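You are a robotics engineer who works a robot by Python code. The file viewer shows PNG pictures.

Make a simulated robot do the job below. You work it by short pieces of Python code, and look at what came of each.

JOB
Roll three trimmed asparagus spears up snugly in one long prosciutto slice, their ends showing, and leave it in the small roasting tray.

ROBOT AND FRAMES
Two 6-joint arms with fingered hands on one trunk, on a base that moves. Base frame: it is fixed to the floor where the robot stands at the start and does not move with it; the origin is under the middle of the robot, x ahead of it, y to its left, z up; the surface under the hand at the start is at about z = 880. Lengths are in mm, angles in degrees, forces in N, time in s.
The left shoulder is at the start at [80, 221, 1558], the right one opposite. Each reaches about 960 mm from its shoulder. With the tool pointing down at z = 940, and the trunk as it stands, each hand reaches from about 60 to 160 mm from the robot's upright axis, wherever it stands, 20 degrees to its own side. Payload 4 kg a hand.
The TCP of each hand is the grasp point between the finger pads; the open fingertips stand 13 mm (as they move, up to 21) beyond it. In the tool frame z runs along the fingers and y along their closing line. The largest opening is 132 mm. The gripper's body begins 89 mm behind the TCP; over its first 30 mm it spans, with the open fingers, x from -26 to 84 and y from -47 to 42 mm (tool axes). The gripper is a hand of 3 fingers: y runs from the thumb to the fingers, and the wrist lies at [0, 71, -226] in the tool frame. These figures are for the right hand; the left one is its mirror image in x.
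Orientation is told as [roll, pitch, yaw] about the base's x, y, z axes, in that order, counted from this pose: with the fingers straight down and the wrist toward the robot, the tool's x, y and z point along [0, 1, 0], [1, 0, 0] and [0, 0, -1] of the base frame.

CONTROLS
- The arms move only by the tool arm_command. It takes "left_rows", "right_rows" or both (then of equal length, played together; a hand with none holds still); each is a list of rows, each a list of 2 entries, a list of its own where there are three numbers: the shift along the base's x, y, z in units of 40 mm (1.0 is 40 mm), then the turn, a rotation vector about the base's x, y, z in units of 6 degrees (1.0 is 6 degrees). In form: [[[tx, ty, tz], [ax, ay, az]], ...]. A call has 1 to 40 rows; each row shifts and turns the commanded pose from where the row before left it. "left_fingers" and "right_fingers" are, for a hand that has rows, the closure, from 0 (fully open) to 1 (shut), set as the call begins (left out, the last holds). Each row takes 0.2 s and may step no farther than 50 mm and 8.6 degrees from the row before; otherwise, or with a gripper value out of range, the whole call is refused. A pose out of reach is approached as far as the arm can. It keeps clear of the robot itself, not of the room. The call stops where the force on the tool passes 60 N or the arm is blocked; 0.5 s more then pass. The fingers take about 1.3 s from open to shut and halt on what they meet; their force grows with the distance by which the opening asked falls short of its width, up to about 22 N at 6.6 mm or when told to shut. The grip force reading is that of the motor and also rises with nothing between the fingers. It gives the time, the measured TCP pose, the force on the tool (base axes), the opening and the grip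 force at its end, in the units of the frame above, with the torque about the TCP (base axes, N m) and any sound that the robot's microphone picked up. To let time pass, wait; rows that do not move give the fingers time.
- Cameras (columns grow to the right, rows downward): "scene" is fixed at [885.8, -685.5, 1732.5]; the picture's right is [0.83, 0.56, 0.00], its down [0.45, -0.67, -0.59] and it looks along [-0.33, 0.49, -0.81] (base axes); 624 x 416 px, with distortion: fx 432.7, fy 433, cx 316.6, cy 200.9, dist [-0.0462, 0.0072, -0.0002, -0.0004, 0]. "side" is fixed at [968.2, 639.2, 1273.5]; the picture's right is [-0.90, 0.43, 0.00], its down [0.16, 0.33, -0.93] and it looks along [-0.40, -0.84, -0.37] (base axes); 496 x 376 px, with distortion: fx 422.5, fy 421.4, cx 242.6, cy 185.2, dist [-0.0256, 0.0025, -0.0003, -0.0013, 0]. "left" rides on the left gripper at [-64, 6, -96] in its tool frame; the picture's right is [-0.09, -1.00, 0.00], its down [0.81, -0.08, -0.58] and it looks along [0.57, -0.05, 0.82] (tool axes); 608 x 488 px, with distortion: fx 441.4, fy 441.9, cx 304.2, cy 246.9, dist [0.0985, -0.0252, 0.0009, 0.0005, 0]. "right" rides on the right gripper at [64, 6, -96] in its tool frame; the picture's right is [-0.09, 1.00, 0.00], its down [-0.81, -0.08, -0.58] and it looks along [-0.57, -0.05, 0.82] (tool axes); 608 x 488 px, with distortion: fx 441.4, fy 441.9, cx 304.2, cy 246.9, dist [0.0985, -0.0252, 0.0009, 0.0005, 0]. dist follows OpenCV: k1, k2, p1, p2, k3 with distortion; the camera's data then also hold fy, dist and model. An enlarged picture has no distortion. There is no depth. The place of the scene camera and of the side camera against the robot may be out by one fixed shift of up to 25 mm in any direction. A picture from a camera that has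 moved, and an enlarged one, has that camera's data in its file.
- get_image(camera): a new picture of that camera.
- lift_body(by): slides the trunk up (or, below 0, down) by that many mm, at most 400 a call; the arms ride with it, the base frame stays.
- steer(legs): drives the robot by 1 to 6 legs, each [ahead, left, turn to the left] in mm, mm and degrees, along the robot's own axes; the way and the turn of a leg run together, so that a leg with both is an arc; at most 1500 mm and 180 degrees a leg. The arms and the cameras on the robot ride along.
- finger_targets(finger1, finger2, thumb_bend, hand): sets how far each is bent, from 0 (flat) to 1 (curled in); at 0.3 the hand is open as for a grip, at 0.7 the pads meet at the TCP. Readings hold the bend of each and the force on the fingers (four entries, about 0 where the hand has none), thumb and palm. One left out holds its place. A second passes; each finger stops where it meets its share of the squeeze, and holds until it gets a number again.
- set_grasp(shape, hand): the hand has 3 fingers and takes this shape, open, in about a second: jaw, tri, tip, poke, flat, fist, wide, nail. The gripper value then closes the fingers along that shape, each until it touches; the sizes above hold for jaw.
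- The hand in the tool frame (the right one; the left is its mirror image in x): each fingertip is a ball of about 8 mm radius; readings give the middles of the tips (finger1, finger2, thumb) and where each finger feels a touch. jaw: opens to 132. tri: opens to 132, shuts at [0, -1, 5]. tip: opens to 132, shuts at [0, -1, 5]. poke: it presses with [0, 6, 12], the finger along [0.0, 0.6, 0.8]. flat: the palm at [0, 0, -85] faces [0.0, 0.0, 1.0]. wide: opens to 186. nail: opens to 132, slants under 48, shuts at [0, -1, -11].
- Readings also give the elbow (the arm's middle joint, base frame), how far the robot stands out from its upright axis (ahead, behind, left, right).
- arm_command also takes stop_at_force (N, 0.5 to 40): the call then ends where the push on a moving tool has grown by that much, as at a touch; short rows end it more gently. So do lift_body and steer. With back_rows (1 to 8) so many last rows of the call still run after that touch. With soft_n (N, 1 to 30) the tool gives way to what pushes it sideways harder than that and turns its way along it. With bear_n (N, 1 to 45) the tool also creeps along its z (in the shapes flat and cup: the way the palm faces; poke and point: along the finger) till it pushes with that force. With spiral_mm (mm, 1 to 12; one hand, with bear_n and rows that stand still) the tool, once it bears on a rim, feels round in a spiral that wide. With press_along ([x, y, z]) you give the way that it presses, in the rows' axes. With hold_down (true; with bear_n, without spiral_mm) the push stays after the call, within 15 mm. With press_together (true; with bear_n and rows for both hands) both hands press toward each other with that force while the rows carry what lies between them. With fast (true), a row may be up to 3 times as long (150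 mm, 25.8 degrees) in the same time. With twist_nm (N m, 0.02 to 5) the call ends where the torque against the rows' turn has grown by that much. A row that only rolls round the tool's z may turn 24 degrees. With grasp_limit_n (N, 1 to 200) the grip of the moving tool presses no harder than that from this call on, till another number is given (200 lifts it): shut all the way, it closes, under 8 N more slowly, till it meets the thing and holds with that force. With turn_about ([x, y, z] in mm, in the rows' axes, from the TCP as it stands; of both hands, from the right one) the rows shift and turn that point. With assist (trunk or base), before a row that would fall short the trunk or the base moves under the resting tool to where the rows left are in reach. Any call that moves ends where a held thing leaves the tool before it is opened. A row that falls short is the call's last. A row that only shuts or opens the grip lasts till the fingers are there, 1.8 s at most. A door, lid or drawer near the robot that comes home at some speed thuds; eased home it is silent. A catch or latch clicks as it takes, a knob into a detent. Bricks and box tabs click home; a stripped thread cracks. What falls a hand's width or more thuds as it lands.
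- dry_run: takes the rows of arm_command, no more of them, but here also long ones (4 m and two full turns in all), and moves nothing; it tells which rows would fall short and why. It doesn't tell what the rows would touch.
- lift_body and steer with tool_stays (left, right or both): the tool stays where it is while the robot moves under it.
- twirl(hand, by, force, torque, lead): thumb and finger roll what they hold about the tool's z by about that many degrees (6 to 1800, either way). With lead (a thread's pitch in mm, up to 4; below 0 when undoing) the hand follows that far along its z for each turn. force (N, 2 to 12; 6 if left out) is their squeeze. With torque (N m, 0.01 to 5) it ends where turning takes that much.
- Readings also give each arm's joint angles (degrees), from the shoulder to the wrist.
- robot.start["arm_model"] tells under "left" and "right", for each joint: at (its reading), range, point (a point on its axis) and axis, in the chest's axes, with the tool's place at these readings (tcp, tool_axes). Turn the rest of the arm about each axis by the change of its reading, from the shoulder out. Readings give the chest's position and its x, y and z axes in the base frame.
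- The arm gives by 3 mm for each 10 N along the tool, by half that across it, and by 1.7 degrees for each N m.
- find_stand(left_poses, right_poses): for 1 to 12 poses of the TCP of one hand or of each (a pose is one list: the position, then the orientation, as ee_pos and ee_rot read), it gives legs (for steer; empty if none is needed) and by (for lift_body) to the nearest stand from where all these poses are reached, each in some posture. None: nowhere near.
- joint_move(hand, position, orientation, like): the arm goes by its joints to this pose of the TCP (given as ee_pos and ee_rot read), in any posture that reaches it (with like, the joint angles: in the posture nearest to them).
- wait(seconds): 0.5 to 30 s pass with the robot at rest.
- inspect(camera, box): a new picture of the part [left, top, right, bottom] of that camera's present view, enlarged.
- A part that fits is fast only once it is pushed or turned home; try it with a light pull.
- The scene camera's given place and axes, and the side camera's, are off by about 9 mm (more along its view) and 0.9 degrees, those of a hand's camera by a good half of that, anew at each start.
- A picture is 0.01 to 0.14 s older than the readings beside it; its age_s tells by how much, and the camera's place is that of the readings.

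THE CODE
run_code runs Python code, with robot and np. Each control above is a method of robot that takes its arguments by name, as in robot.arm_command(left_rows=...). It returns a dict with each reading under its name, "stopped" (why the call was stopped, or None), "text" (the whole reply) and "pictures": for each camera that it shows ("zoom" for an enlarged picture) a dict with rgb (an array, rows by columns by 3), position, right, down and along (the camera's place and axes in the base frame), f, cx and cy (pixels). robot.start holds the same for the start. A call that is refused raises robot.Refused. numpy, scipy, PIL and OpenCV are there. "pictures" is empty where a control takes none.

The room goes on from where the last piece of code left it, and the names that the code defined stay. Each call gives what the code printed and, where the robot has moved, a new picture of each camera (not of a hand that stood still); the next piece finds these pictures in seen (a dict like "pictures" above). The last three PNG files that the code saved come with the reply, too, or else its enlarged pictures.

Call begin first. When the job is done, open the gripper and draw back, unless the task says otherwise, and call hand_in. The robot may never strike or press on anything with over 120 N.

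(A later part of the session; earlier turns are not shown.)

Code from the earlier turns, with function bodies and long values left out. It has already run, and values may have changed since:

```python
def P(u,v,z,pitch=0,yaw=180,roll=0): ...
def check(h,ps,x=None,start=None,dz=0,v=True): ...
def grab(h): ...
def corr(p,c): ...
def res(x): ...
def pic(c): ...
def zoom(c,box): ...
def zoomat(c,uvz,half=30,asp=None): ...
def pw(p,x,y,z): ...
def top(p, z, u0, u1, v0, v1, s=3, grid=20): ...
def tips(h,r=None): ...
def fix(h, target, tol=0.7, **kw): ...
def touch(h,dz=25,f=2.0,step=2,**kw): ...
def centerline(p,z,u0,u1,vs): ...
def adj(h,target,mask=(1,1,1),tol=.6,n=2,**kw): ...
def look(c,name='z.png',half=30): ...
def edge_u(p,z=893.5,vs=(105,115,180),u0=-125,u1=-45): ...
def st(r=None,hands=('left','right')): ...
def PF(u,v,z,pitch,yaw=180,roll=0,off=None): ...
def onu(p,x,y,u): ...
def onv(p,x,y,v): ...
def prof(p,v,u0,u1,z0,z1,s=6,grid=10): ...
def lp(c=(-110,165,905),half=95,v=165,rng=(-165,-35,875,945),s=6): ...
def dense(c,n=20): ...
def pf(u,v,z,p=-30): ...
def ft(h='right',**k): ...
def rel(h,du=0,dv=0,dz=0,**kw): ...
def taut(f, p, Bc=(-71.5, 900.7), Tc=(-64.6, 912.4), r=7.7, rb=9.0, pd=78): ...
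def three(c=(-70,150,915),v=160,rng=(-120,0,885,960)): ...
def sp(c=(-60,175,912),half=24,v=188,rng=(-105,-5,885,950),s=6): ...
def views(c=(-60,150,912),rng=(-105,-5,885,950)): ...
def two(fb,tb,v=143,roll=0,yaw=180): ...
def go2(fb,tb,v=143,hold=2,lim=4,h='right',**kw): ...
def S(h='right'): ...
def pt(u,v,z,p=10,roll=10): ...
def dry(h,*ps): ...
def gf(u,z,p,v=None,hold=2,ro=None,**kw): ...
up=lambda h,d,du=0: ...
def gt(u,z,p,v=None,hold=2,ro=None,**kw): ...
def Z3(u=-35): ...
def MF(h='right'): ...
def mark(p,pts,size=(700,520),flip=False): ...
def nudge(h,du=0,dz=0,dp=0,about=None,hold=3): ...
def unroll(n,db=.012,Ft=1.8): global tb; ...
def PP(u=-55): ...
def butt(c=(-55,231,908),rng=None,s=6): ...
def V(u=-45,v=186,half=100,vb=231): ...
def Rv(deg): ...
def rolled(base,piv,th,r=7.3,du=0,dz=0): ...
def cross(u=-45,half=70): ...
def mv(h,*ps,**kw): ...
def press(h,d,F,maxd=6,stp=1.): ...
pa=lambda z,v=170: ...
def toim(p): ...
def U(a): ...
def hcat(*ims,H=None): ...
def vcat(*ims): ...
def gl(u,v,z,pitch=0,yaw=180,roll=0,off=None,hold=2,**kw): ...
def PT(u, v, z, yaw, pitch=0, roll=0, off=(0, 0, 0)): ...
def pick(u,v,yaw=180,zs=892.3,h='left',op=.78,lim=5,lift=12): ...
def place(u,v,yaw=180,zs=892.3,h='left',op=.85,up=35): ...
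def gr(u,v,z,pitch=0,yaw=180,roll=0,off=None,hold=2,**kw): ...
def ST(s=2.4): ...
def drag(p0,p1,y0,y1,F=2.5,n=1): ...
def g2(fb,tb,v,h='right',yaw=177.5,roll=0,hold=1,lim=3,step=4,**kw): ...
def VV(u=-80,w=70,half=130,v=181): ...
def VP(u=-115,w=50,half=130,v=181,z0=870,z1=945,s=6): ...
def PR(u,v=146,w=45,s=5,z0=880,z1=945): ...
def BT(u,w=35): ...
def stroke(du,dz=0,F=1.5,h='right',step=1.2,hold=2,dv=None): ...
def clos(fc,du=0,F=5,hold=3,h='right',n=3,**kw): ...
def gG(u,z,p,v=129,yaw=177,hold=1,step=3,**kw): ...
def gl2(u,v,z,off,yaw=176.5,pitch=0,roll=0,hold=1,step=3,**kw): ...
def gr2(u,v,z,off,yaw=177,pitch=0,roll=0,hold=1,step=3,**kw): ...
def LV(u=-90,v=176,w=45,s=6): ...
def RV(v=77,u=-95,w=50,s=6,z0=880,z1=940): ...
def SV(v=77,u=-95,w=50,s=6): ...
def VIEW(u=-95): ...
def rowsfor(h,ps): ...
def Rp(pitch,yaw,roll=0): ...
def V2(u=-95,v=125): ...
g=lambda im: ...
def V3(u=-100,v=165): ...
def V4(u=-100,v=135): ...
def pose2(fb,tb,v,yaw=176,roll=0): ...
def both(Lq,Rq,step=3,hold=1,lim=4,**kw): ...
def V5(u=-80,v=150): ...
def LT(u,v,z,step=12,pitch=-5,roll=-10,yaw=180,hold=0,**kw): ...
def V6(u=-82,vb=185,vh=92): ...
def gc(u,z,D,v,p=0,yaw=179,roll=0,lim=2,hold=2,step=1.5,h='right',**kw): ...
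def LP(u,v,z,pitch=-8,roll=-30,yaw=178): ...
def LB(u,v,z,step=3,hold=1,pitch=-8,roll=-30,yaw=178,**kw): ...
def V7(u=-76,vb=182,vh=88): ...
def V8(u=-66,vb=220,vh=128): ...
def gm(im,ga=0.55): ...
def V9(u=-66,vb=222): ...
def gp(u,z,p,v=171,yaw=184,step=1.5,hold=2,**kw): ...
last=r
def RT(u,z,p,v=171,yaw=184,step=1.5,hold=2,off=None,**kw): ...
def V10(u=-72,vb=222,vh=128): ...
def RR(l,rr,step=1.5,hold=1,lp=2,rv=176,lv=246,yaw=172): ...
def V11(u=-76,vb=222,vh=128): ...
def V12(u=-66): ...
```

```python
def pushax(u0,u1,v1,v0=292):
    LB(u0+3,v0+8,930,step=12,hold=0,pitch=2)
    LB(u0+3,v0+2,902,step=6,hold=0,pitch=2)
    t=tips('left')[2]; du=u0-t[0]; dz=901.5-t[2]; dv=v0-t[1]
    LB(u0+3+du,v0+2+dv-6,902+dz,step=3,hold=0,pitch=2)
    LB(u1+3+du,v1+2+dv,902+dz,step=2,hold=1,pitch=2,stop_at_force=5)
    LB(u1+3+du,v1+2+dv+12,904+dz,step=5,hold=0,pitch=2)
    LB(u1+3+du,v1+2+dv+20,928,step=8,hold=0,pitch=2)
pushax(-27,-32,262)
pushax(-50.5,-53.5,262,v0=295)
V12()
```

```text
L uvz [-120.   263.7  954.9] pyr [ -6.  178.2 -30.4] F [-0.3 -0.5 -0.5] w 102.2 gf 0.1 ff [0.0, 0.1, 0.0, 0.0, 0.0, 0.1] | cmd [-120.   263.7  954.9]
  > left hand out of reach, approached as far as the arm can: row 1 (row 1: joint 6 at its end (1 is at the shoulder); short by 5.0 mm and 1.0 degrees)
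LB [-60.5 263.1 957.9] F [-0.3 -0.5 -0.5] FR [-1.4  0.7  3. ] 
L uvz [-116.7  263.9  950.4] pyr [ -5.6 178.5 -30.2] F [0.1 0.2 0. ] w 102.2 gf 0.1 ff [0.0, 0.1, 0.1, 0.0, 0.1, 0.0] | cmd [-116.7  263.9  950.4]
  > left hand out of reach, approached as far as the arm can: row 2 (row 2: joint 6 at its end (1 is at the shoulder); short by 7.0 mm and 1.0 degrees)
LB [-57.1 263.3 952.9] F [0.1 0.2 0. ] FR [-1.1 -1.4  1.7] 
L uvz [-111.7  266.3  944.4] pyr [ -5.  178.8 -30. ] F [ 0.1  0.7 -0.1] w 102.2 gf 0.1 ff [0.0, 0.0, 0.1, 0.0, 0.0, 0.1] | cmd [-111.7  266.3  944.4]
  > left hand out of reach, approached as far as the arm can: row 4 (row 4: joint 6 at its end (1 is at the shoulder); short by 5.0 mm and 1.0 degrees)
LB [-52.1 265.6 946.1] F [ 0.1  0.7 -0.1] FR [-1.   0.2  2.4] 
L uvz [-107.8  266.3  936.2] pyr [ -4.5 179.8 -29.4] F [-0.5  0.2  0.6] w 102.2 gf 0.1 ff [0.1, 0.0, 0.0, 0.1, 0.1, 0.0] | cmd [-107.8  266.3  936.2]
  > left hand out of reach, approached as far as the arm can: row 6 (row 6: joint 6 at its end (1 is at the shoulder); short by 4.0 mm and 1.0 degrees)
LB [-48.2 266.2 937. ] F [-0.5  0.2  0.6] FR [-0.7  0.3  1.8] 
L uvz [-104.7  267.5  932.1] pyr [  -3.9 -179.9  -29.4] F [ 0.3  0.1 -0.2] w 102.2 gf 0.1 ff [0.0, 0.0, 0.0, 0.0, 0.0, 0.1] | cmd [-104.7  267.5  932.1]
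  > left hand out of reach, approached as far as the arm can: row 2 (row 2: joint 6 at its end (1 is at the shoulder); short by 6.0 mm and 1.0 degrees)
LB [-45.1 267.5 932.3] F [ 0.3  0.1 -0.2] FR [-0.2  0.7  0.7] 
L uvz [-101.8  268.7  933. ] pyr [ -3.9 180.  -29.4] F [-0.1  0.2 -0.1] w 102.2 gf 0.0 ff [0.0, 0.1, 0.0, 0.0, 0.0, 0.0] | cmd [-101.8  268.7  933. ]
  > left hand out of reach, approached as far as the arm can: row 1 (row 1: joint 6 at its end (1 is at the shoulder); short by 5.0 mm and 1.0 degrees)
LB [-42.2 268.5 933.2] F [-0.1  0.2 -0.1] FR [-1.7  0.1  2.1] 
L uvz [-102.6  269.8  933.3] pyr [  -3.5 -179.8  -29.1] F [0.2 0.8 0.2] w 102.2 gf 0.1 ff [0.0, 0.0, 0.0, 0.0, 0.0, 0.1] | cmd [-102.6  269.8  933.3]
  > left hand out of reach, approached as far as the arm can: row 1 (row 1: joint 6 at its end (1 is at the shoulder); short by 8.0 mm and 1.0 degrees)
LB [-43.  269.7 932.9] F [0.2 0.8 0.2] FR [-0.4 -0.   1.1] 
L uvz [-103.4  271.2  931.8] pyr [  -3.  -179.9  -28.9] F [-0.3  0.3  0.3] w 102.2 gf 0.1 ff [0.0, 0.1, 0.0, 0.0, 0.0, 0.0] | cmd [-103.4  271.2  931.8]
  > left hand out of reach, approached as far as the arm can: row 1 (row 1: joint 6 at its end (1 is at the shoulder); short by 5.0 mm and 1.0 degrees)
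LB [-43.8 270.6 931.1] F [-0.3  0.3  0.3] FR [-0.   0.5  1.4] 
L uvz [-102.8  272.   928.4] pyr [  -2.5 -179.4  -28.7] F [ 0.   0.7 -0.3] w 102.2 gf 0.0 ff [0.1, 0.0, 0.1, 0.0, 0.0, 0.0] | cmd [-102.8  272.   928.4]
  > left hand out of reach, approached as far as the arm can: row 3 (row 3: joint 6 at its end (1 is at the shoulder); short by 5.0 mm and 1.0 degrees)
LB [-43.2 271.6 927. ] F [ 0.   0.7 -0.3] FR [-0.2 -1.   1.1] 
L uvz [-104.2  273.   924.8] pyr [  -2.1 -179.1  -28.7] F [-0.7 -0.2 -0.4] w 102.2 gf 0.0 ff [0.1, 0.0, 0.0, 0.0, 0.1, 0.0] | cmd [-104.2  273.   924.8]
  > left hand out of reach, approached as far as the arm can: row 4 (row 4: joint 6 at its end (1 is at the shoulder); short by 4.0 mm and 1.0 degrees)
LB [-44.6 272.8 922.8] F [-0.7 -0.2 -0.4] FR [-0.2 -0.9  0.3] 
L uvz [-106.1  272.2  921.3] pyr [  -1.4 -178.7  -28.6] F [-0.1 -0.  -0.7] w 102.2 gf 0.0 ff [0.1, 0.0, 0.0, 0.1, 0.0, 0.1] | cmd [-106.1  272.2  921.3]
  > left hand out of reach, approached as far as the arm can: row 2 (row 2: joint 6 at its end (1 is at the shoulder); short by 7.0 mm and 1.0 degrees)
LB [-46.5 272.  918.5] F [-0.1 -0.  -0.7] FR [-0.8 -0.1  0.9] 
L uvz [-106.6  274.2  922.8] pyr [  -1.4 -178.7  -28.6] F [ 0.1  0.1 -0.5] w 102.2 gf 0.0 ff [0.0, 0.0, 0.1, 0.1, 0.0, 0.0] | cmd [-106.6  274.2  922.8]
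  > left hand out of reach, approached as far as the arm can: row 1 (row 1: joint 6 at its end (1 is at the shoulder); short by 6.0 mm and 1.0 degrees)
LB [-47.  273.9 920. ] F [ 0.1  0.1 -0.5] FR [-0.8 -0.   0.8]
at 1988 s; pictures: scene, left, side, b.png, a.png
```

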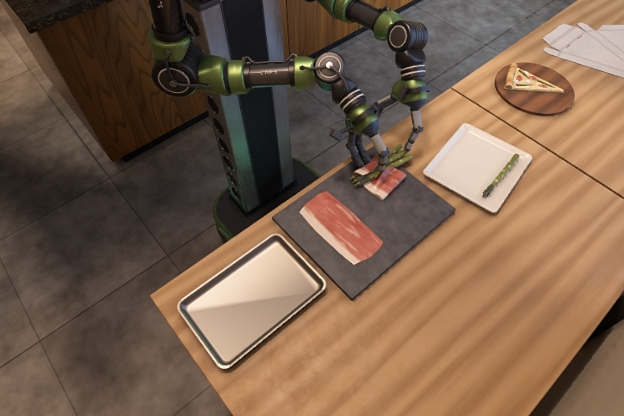

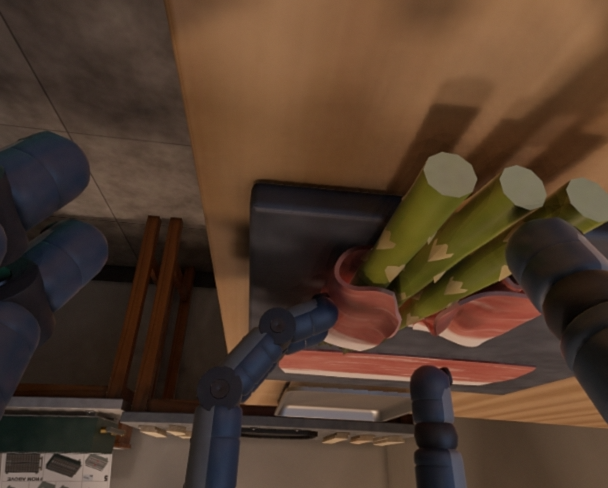

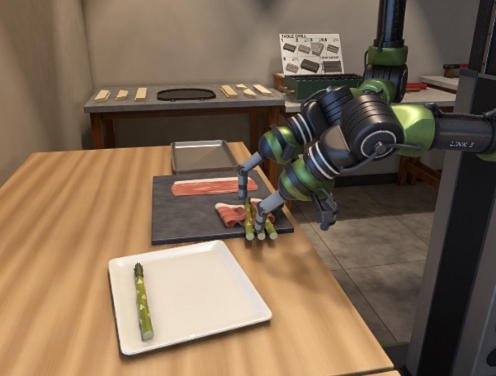

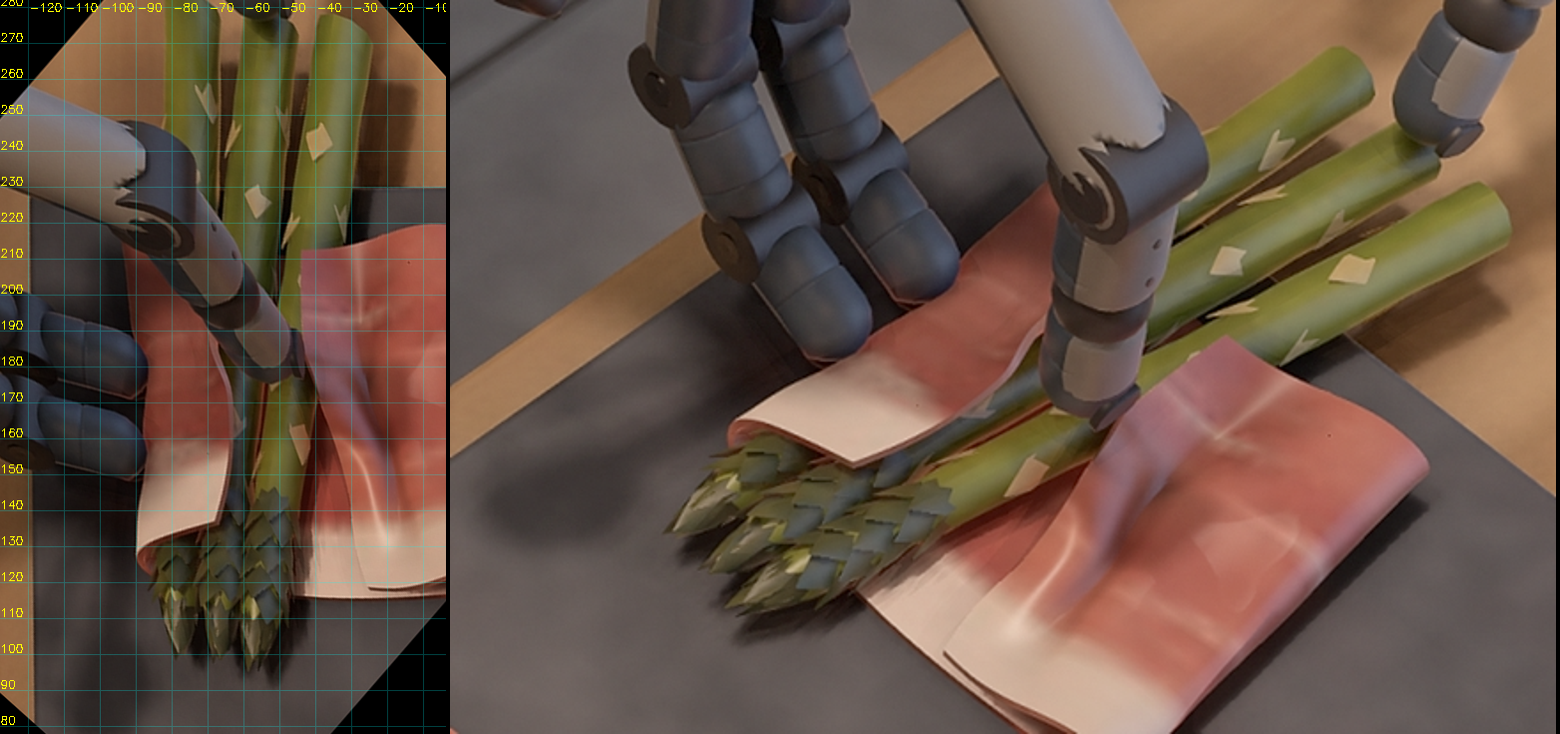

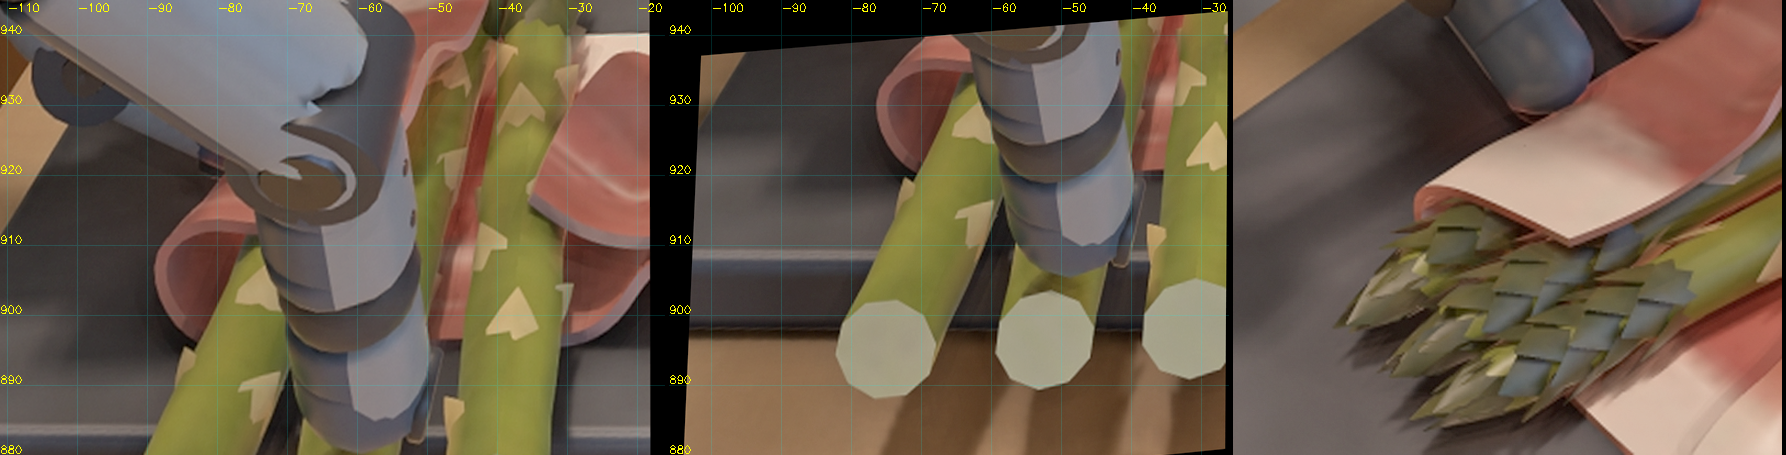

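```python
print(last['left_joint angles'], [j.get('range') for j in robot.start['arm_model']['left']['joints']] if 'joints' in robot.start['arm_model']['left'] else robot.start['arm_model']['left'])
LB(-47,276,945,step=6,hold=0,pitch=-6,roll=-25,yaw=182)
print(last['left_joint angles'])
for (pt,rl,yw) in [(2,-30,178),(-5,-10,180),(2,-15,185),(2,-20,190),(-5,-25,186)]:
    r=robot.dry_run(left_rows=rowsfor('left',[LP(-30,298,935,pt,rl,yw),LP(-28,294,902,pt,rl,yw),LP(-32,260,902,pt,rl,yw),LP(-75,296,902,pt,rl,yw),LP(-75,260,902,pt,rl,yw)]))
    print(pt,rl,yw,r['text'][:260].replace('\n',' | '))
```

```text
[-2.4, -21.8, 0.0, 117.2, 23.6, -52.4, -172.4] {'at': [0.0, 38.71, 0.0, 37.42, 0.01, -115.94, 0.02], 'range': [[-107.0, 107.0], [-66.0, 124.0], [0.0, 0.0], [2.0, 147.0], [-164.0, 164.0], [-115.0, 115.0], [-172.0, 172.0]], 'point': [[74.0, 220.8, 104.0], [74.4, 220.8, 0.4], [145.1, 220.8, -87.1], [339.5, 220.9, -267.5], [436.9, 220.9, -330.3], [662.8, 220.9, -385.2], [618.2, 220.9, -439.2]], 'axis': [[-0.0036, 0.0, 1.0], [0.0, -1.0, 0.0], [0.0, 0.0, 0.0], [0.0, -1.0, 0.0], [-0.9717, 0.0, 0.2363], [0.0001, -1.0, 0.0003], [0.6376, 0.0003, 0.7704]], 'slides': [False, False, False, False, False, False, False], 'tcp': [593.7, 220.8, -611.3], 'tool_axes': [[-0.0004, 1.0, 0.0], [1.0, 0.0004, 0.0068], [0.0068, 0.0, -1.0]]}
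LB [-48.2 274.6 945.1] F [ 0.4 -0.3  0. ] FR [ 0.3 -0.7  1. ] 
[-7.5, -25.0, 0.0, 122.7, 13.4, -48.1, -164.3]
2 -30 178 left hand would fall short: row 1, 2, 3, 4, 5 (row 1: joint 6 at its end (1 is at the shoulder); short by 23.0 mm and 8.0 degrees; another posture of the arm reaches the last pose; with assist the robot looks for a place from which the rows are in reach) | left 
-5 -10 180 every row is in reach | left fingertips at the last pose, as now bent (base frame): [[497.0, 89.0, 889.0], [492.0, 66.0, 893.0], [610.0, 49.0, 902.0]]
2 -15 185 every row is in reach | left fingertips at the last pose, as now bent (base frame): [[494.0, 82.0, 902.0], [491.0, 59.0, 908.0], [610.0, 49.0, 902.0]]
2 -20 190 every row is in reach | left fingertips at the last pose, as now bent (base frame): [[492.0, 72.0, 901.0], [491.0, 49.0, 909.0], [610.0, 49.0, 902.0]]
-5 -25 186 every row is in reach | left fingertips at the last pose, as now bent (base frame): [[493.0, 74.0, 886.0], [490.0, 52.0, 897.0], [610.0, 49.0, 902.0]]
at 1989 s; pictures: scene, left, side
```

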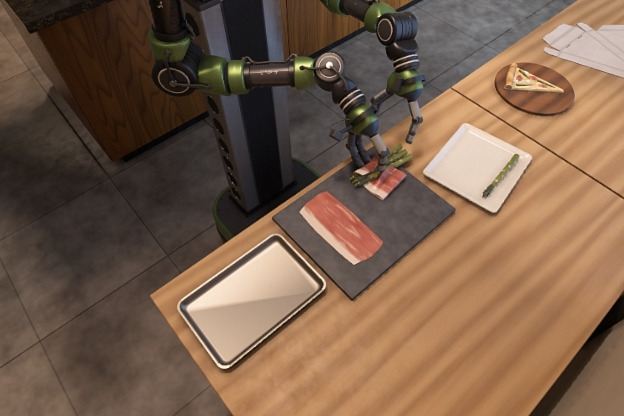

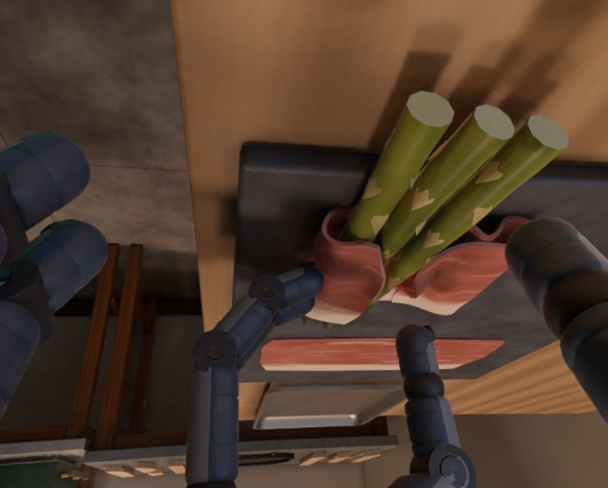

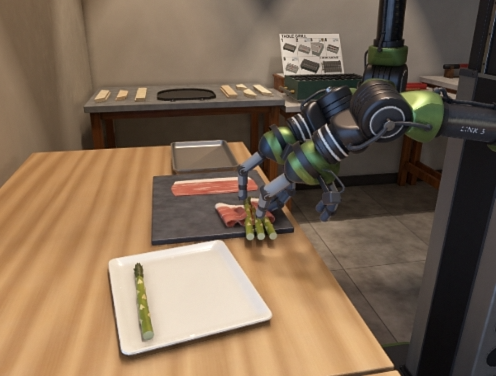

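```python
def LC(u,v,z,step=4,hold=0,o=(2,-15,186),**kw):
    r=LB(u,v,z,step=step,hold=hold,pitch=o[0],roll=o[1],yaw=o[2],**kw)
    assert 'out of reach' not in r['text'], 'short'
    return r
def pushax(u0,u1,v1,v0=292):
    LC(u0,v0+8,930,step=12)
    LC(u0,v0+2,902,step=6)
    t=tips('left')[2]; du=u0-t[0]; dz=901.5-t[2]; dv=v0+2-t[1]
    LC(u0+du,v0+dv-6,902+dz,step=3)
    LC(u1+du,v1+dv,902+dz,step=2,hold=1,stop_at_force=5)
    LC(u1+du,v1+dv+12,904+dz,step=5)
    LC(u1+du,v1+dv+20,928,step=8)
pushax(-30,-34,262)
pushax(-52,-54,262,v0=295)
V12()
```

```text
LB [-31.  299.3 930.9] F [-0.1 -0.1 -0.2] FR [-0.8 -0.  -0.5] 
LB [-31.8 293.7 902.8] F [-0.3 -0.1  0.2] FR [ 0.1 -0.4  0.7] 
LB [-30.3 287.1 899.6] F [-0.  -0.2  0.4] FR [ 0.2 -0.1  0.2] 
LB [-32.8 261.8 899.2] F [ 0.6 -0.2  0.1] FR [-0.3  0.7  0.1] 
LB [-32.9 275.2 901.8] F [ 0.7 -1.1 -0.6] FR [-1.  -0.4  0.8] 
LB [-32.4 282.5 928.9] F [ 0.2 -0.6  0.8] FR [ 0.1 -0.2 -0.1] 
LB [-53.4 303.9 929.1] F [0.7 0.2 0.6] FR [ 0.5 -0.2  1.3] 
LB [-51.6 297.7 904. ] F [-0.5 -0.5  0.5] FR [0.4 0.  1.1] 
LB [-53.6 288.3 900.6] F [0.1 0.4 0.1] FR [-0.3 -0.1  0.7] 
LB [-55.2 261.5 900.7] F [-1.   0.7  0.1] FR [-0.1  0.6  0.7] 
LB [-55.3 274.1 902.9] F [ 0.  -0.5 -0.5] FR [-0.6 -0.1  0.6] 
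LB [-54.6 283.3 929.1] F [-1.3  0.9  0.9] FR [-0.8  0.2 -0.6]
at 2008 s; pictures: scene, left, side, b.png, a.png
```

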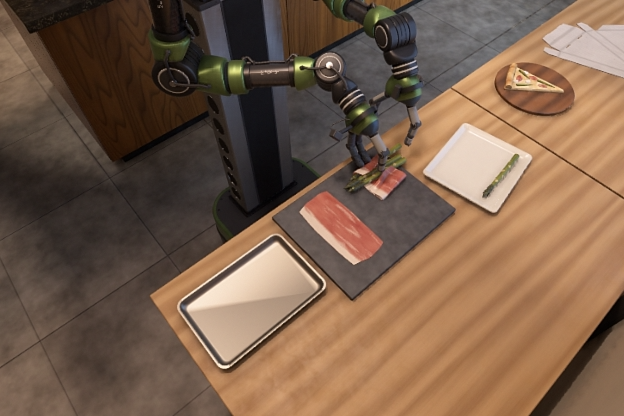

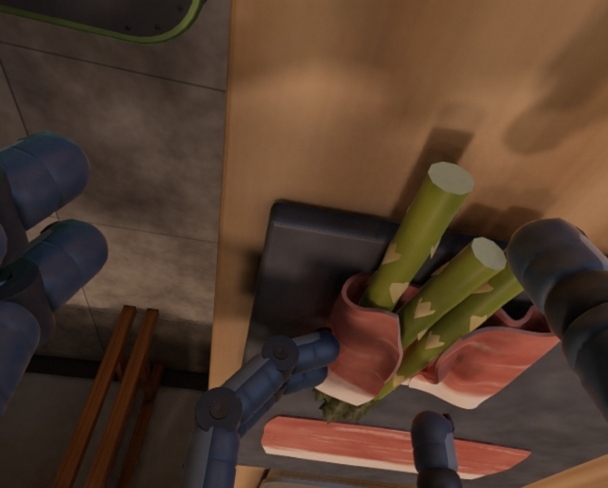

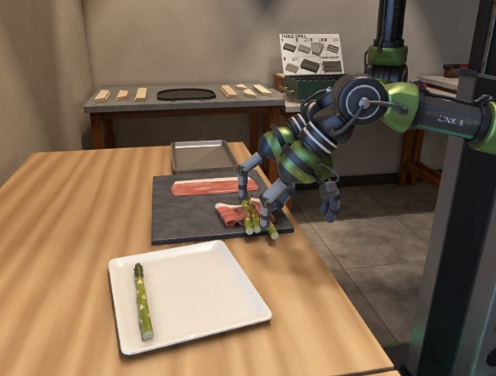

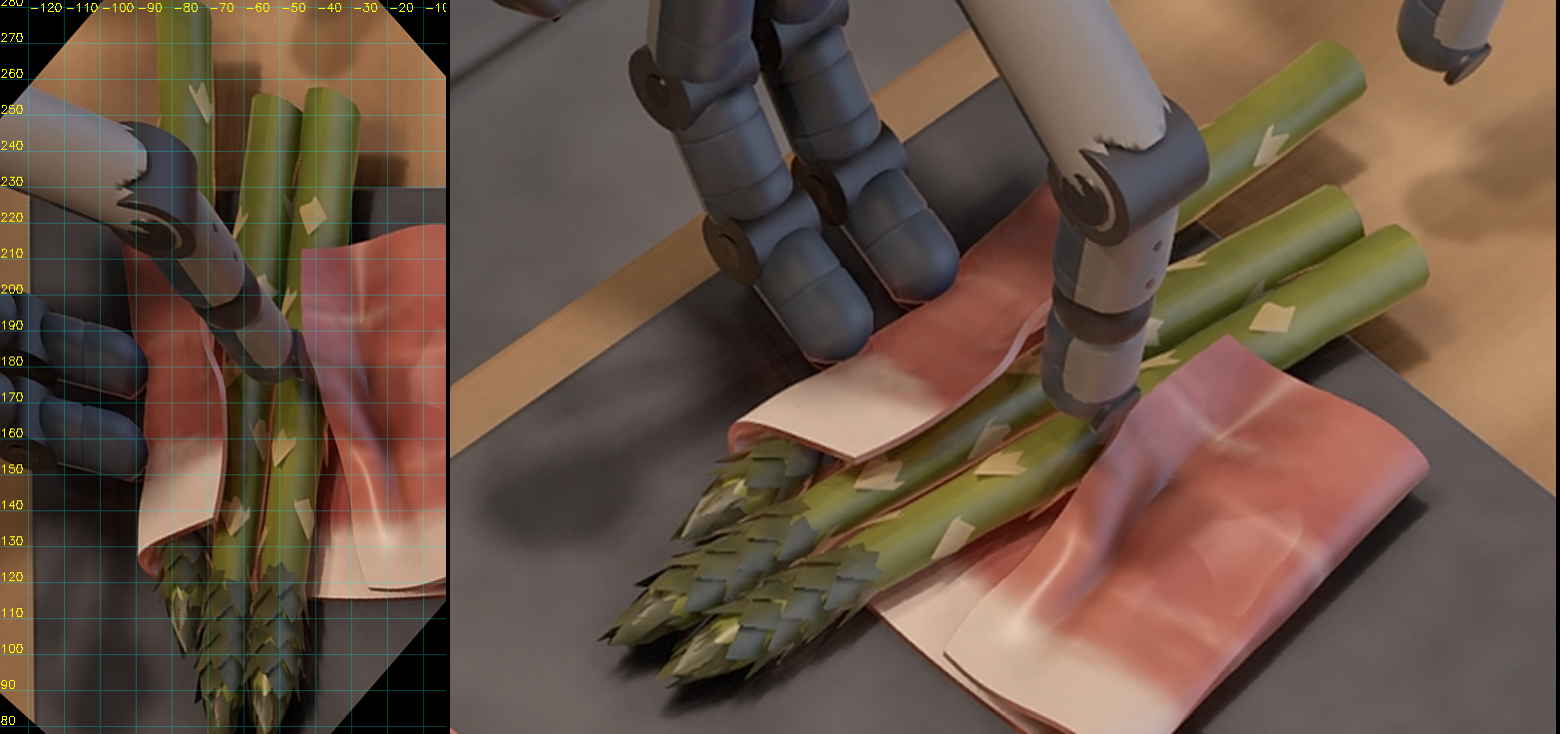

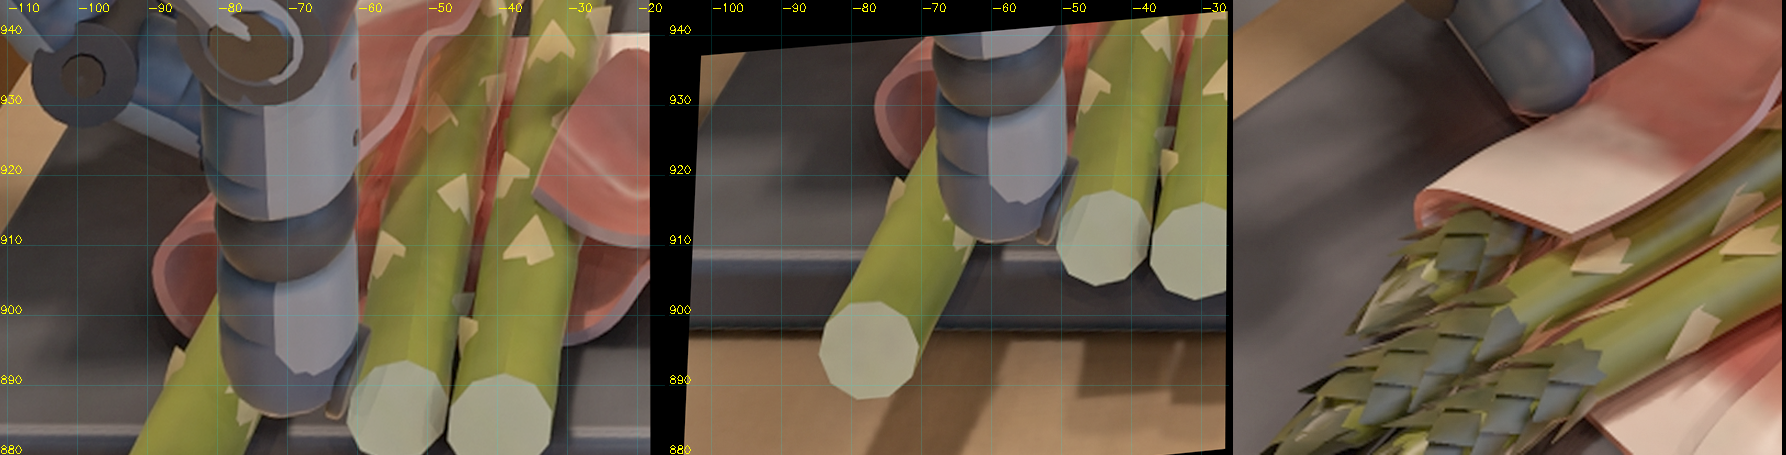

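```python
pushax(-77.5,-77,262,v0=298)
LC(-60,300,950,step=10)
V12()
```

```text
LB [-76.9 306.7 931.3] F [-0.1 -0.   0.2] FR [-1.  -0.1  1.6] 
LB [-78.3 300.6 903.7] F [ 0.8 -0.7 -0.6] FR [-0.3 -0.1  0.1] 
LB [-76.7 290.7 902. ] F [-0.4 -0.3  0.3] FR [-0.9  0.6  0.5] 
LB [-77.2 263.8 900.9] F [0.4 0.7 0.3] FR [-1.1 -0.4  0.9] 
LB [-78.5 273.9 899.6] F [-0.3  0.3 -0.2] FR [0.1 0.4 1. ] 
LB [-77.4 280.7 926.8] F [-0.6  0.8  0.7] FR [ 0.2 -0.8 -0.5] 
LB [-62.4 300.6 950.8] F [ 0.5  0.2 -0.6] FR [ 0.5 -0.1  0.1]
at 2019 s; pictures: scene, left, side, b.png, a.png
```

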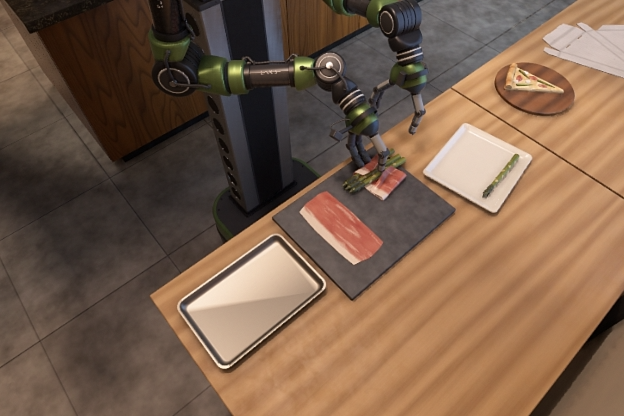

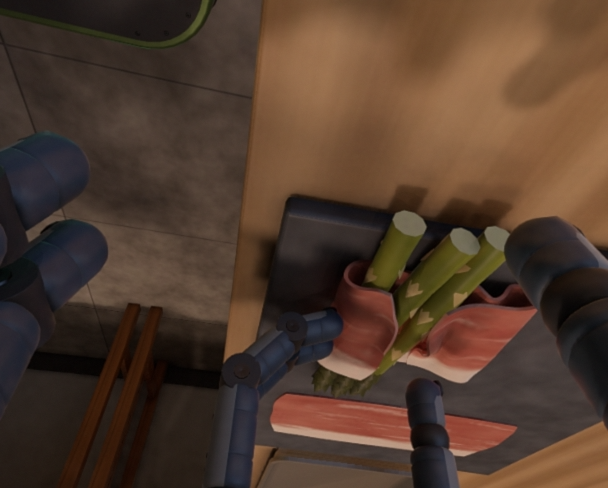

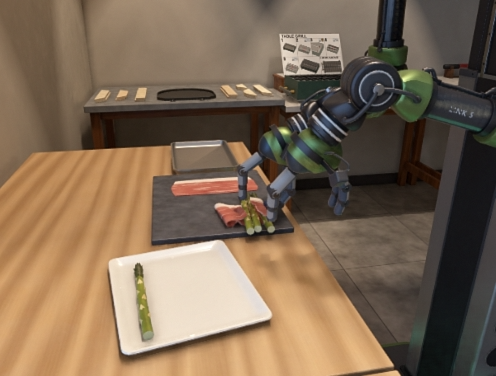

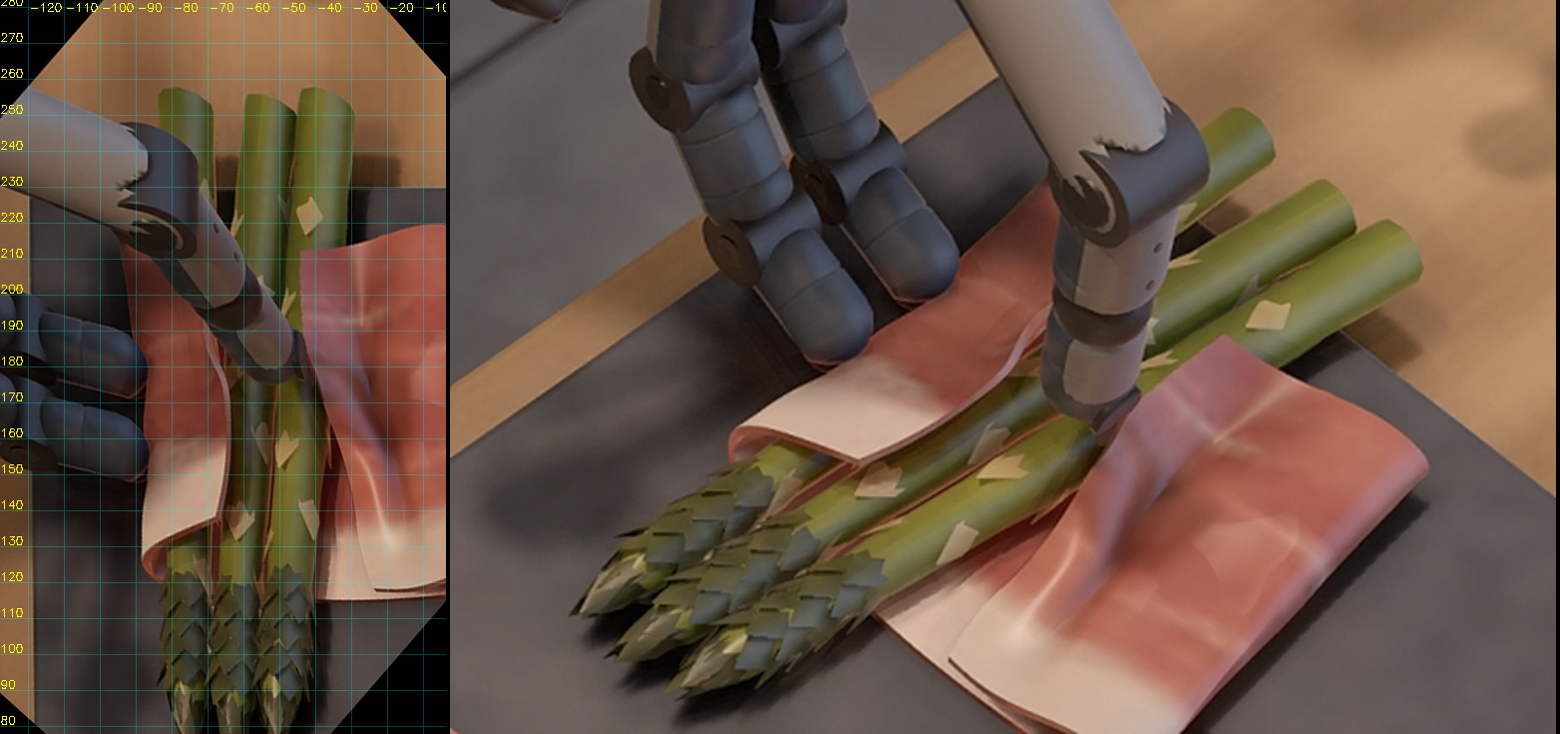

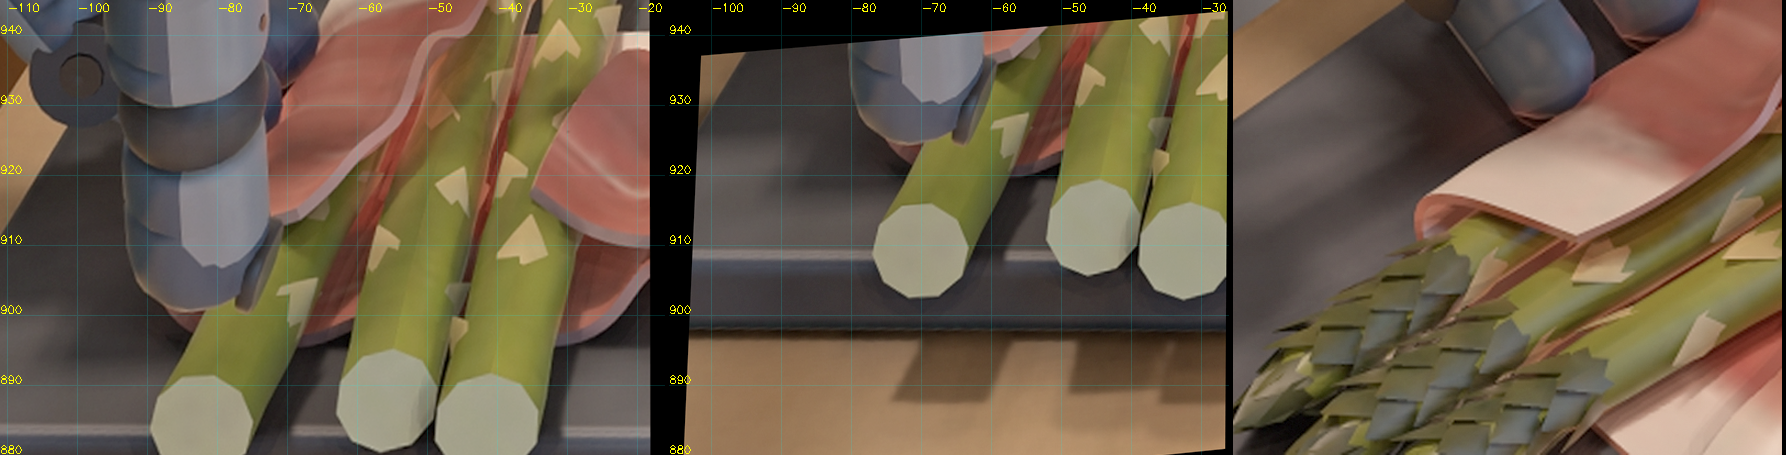

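```python
gp(-59.5,922.3,-25,v=167,yaw=180,hold=2,step=1.5)
gp(-56,924.7,-25,v=167,yaw=180,hold=2,step=1.5)
gp(-52,926.3,-25,v=167,yaw=180,hold=2,step=1.5)
gp(-48,927.2,-25,v=167,yaw=180,hold=3,step=1.5)
LC(-60,330,975,step=10)
V12(-56)
```

```text
f [-87.6 910.8] t [-34.3 937.9] v 165.1 D 59.7 F [0.2 0.3 0.1] g 0.2 
f [-83.8 912. ] t [-30.5 939.1] v 164.9 D 59.7 F [-0.5  0.1  0.4] g 0.0 
f [-78.4 914.3] t [-25.5 940.1] v 166.3 D 58.9 F [-0.6  0.2  0.6] g 0.2 
f [-75.5 915.9] t [-23.1 942.3] v 166.7 D 58.7 F [-0.6 -0.2  0.8] g 0.0 
LB [-61.7 329.9 975.1] F [ 0.  -0.4  0.4] FR [0.2 0.1 0.2]
at 2025 s; pictures: scene, right, left, side, b.png, a.png
```

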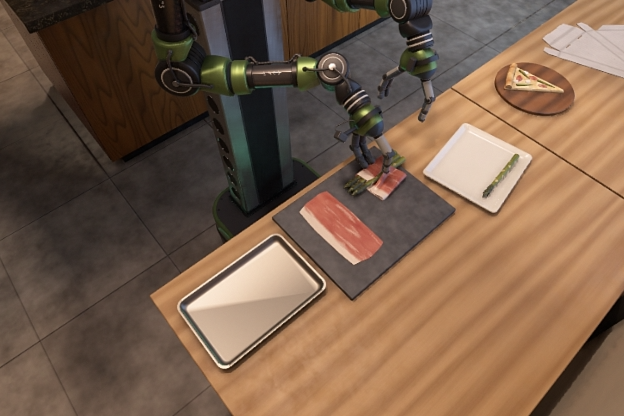

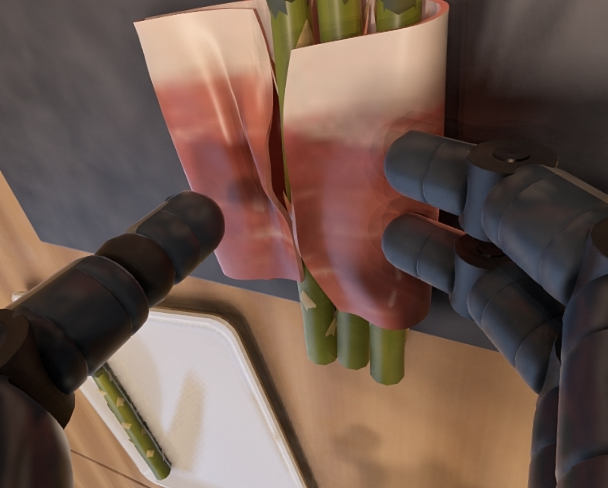

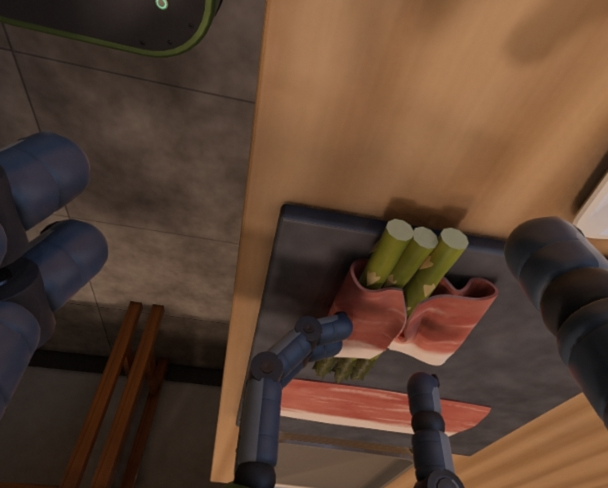

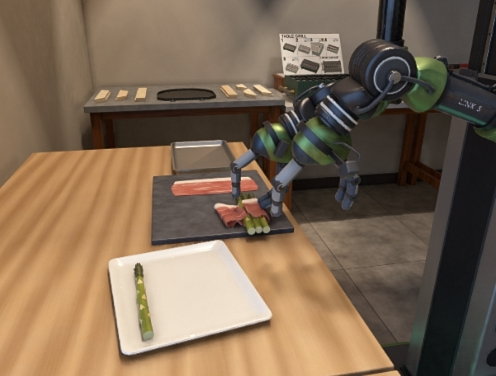

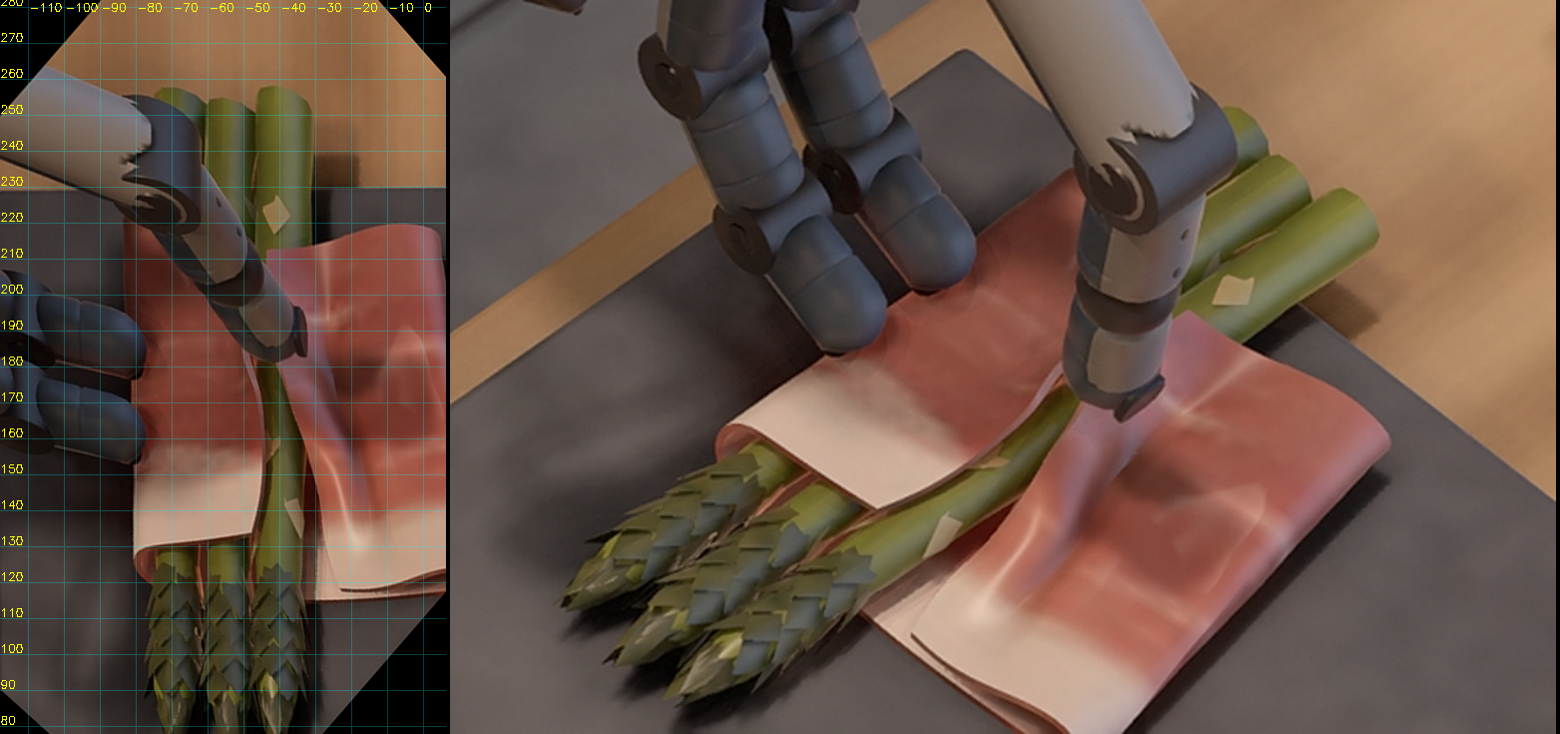

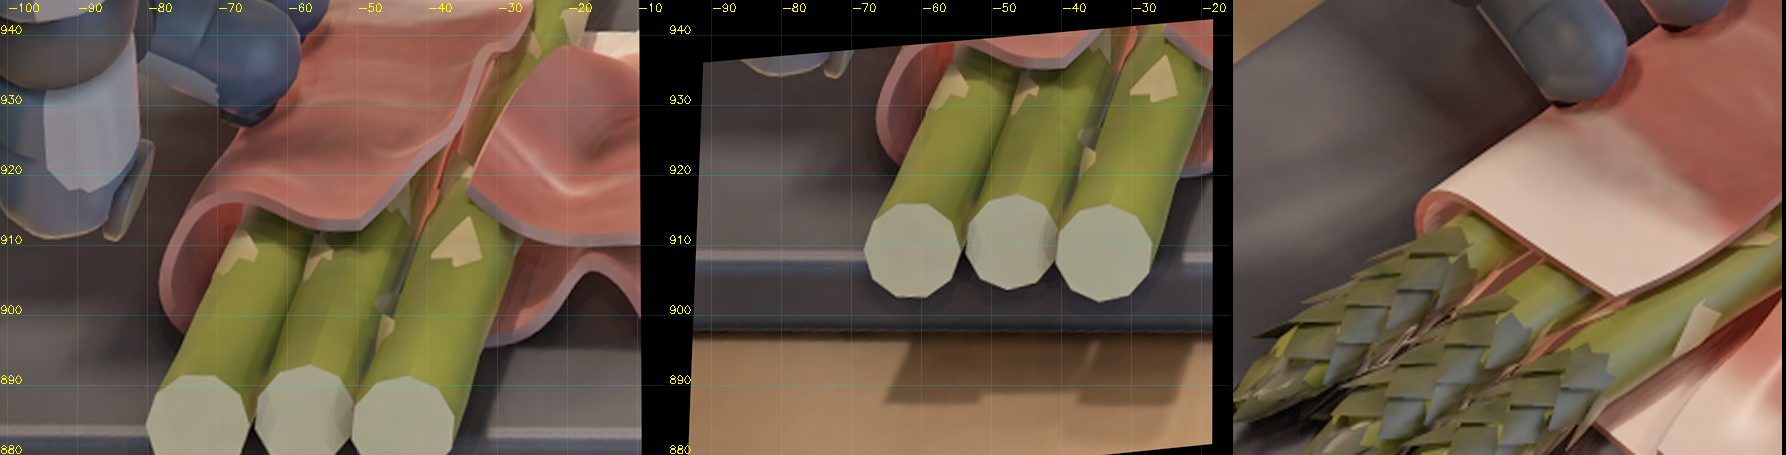

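```python
gp(-48.5,932,-25,v=167,yaw=180,hold=0,step=2)
gp(-52,942,-25,v=167,yaw=180,hold=8,step=3)
V12(-50)
```

```text
f [-74.9 921. ] t [-22.  946.7] v 165.4 D 58.8 F None g 0.1 
f [-79.9 930.5] t [-27.  956.2] v 165.8 D 58.8 F [ 0.1 -0.1  0. ] g 0.0
at 2028 s; pictures: scene, right, side, b.png, a.png
```

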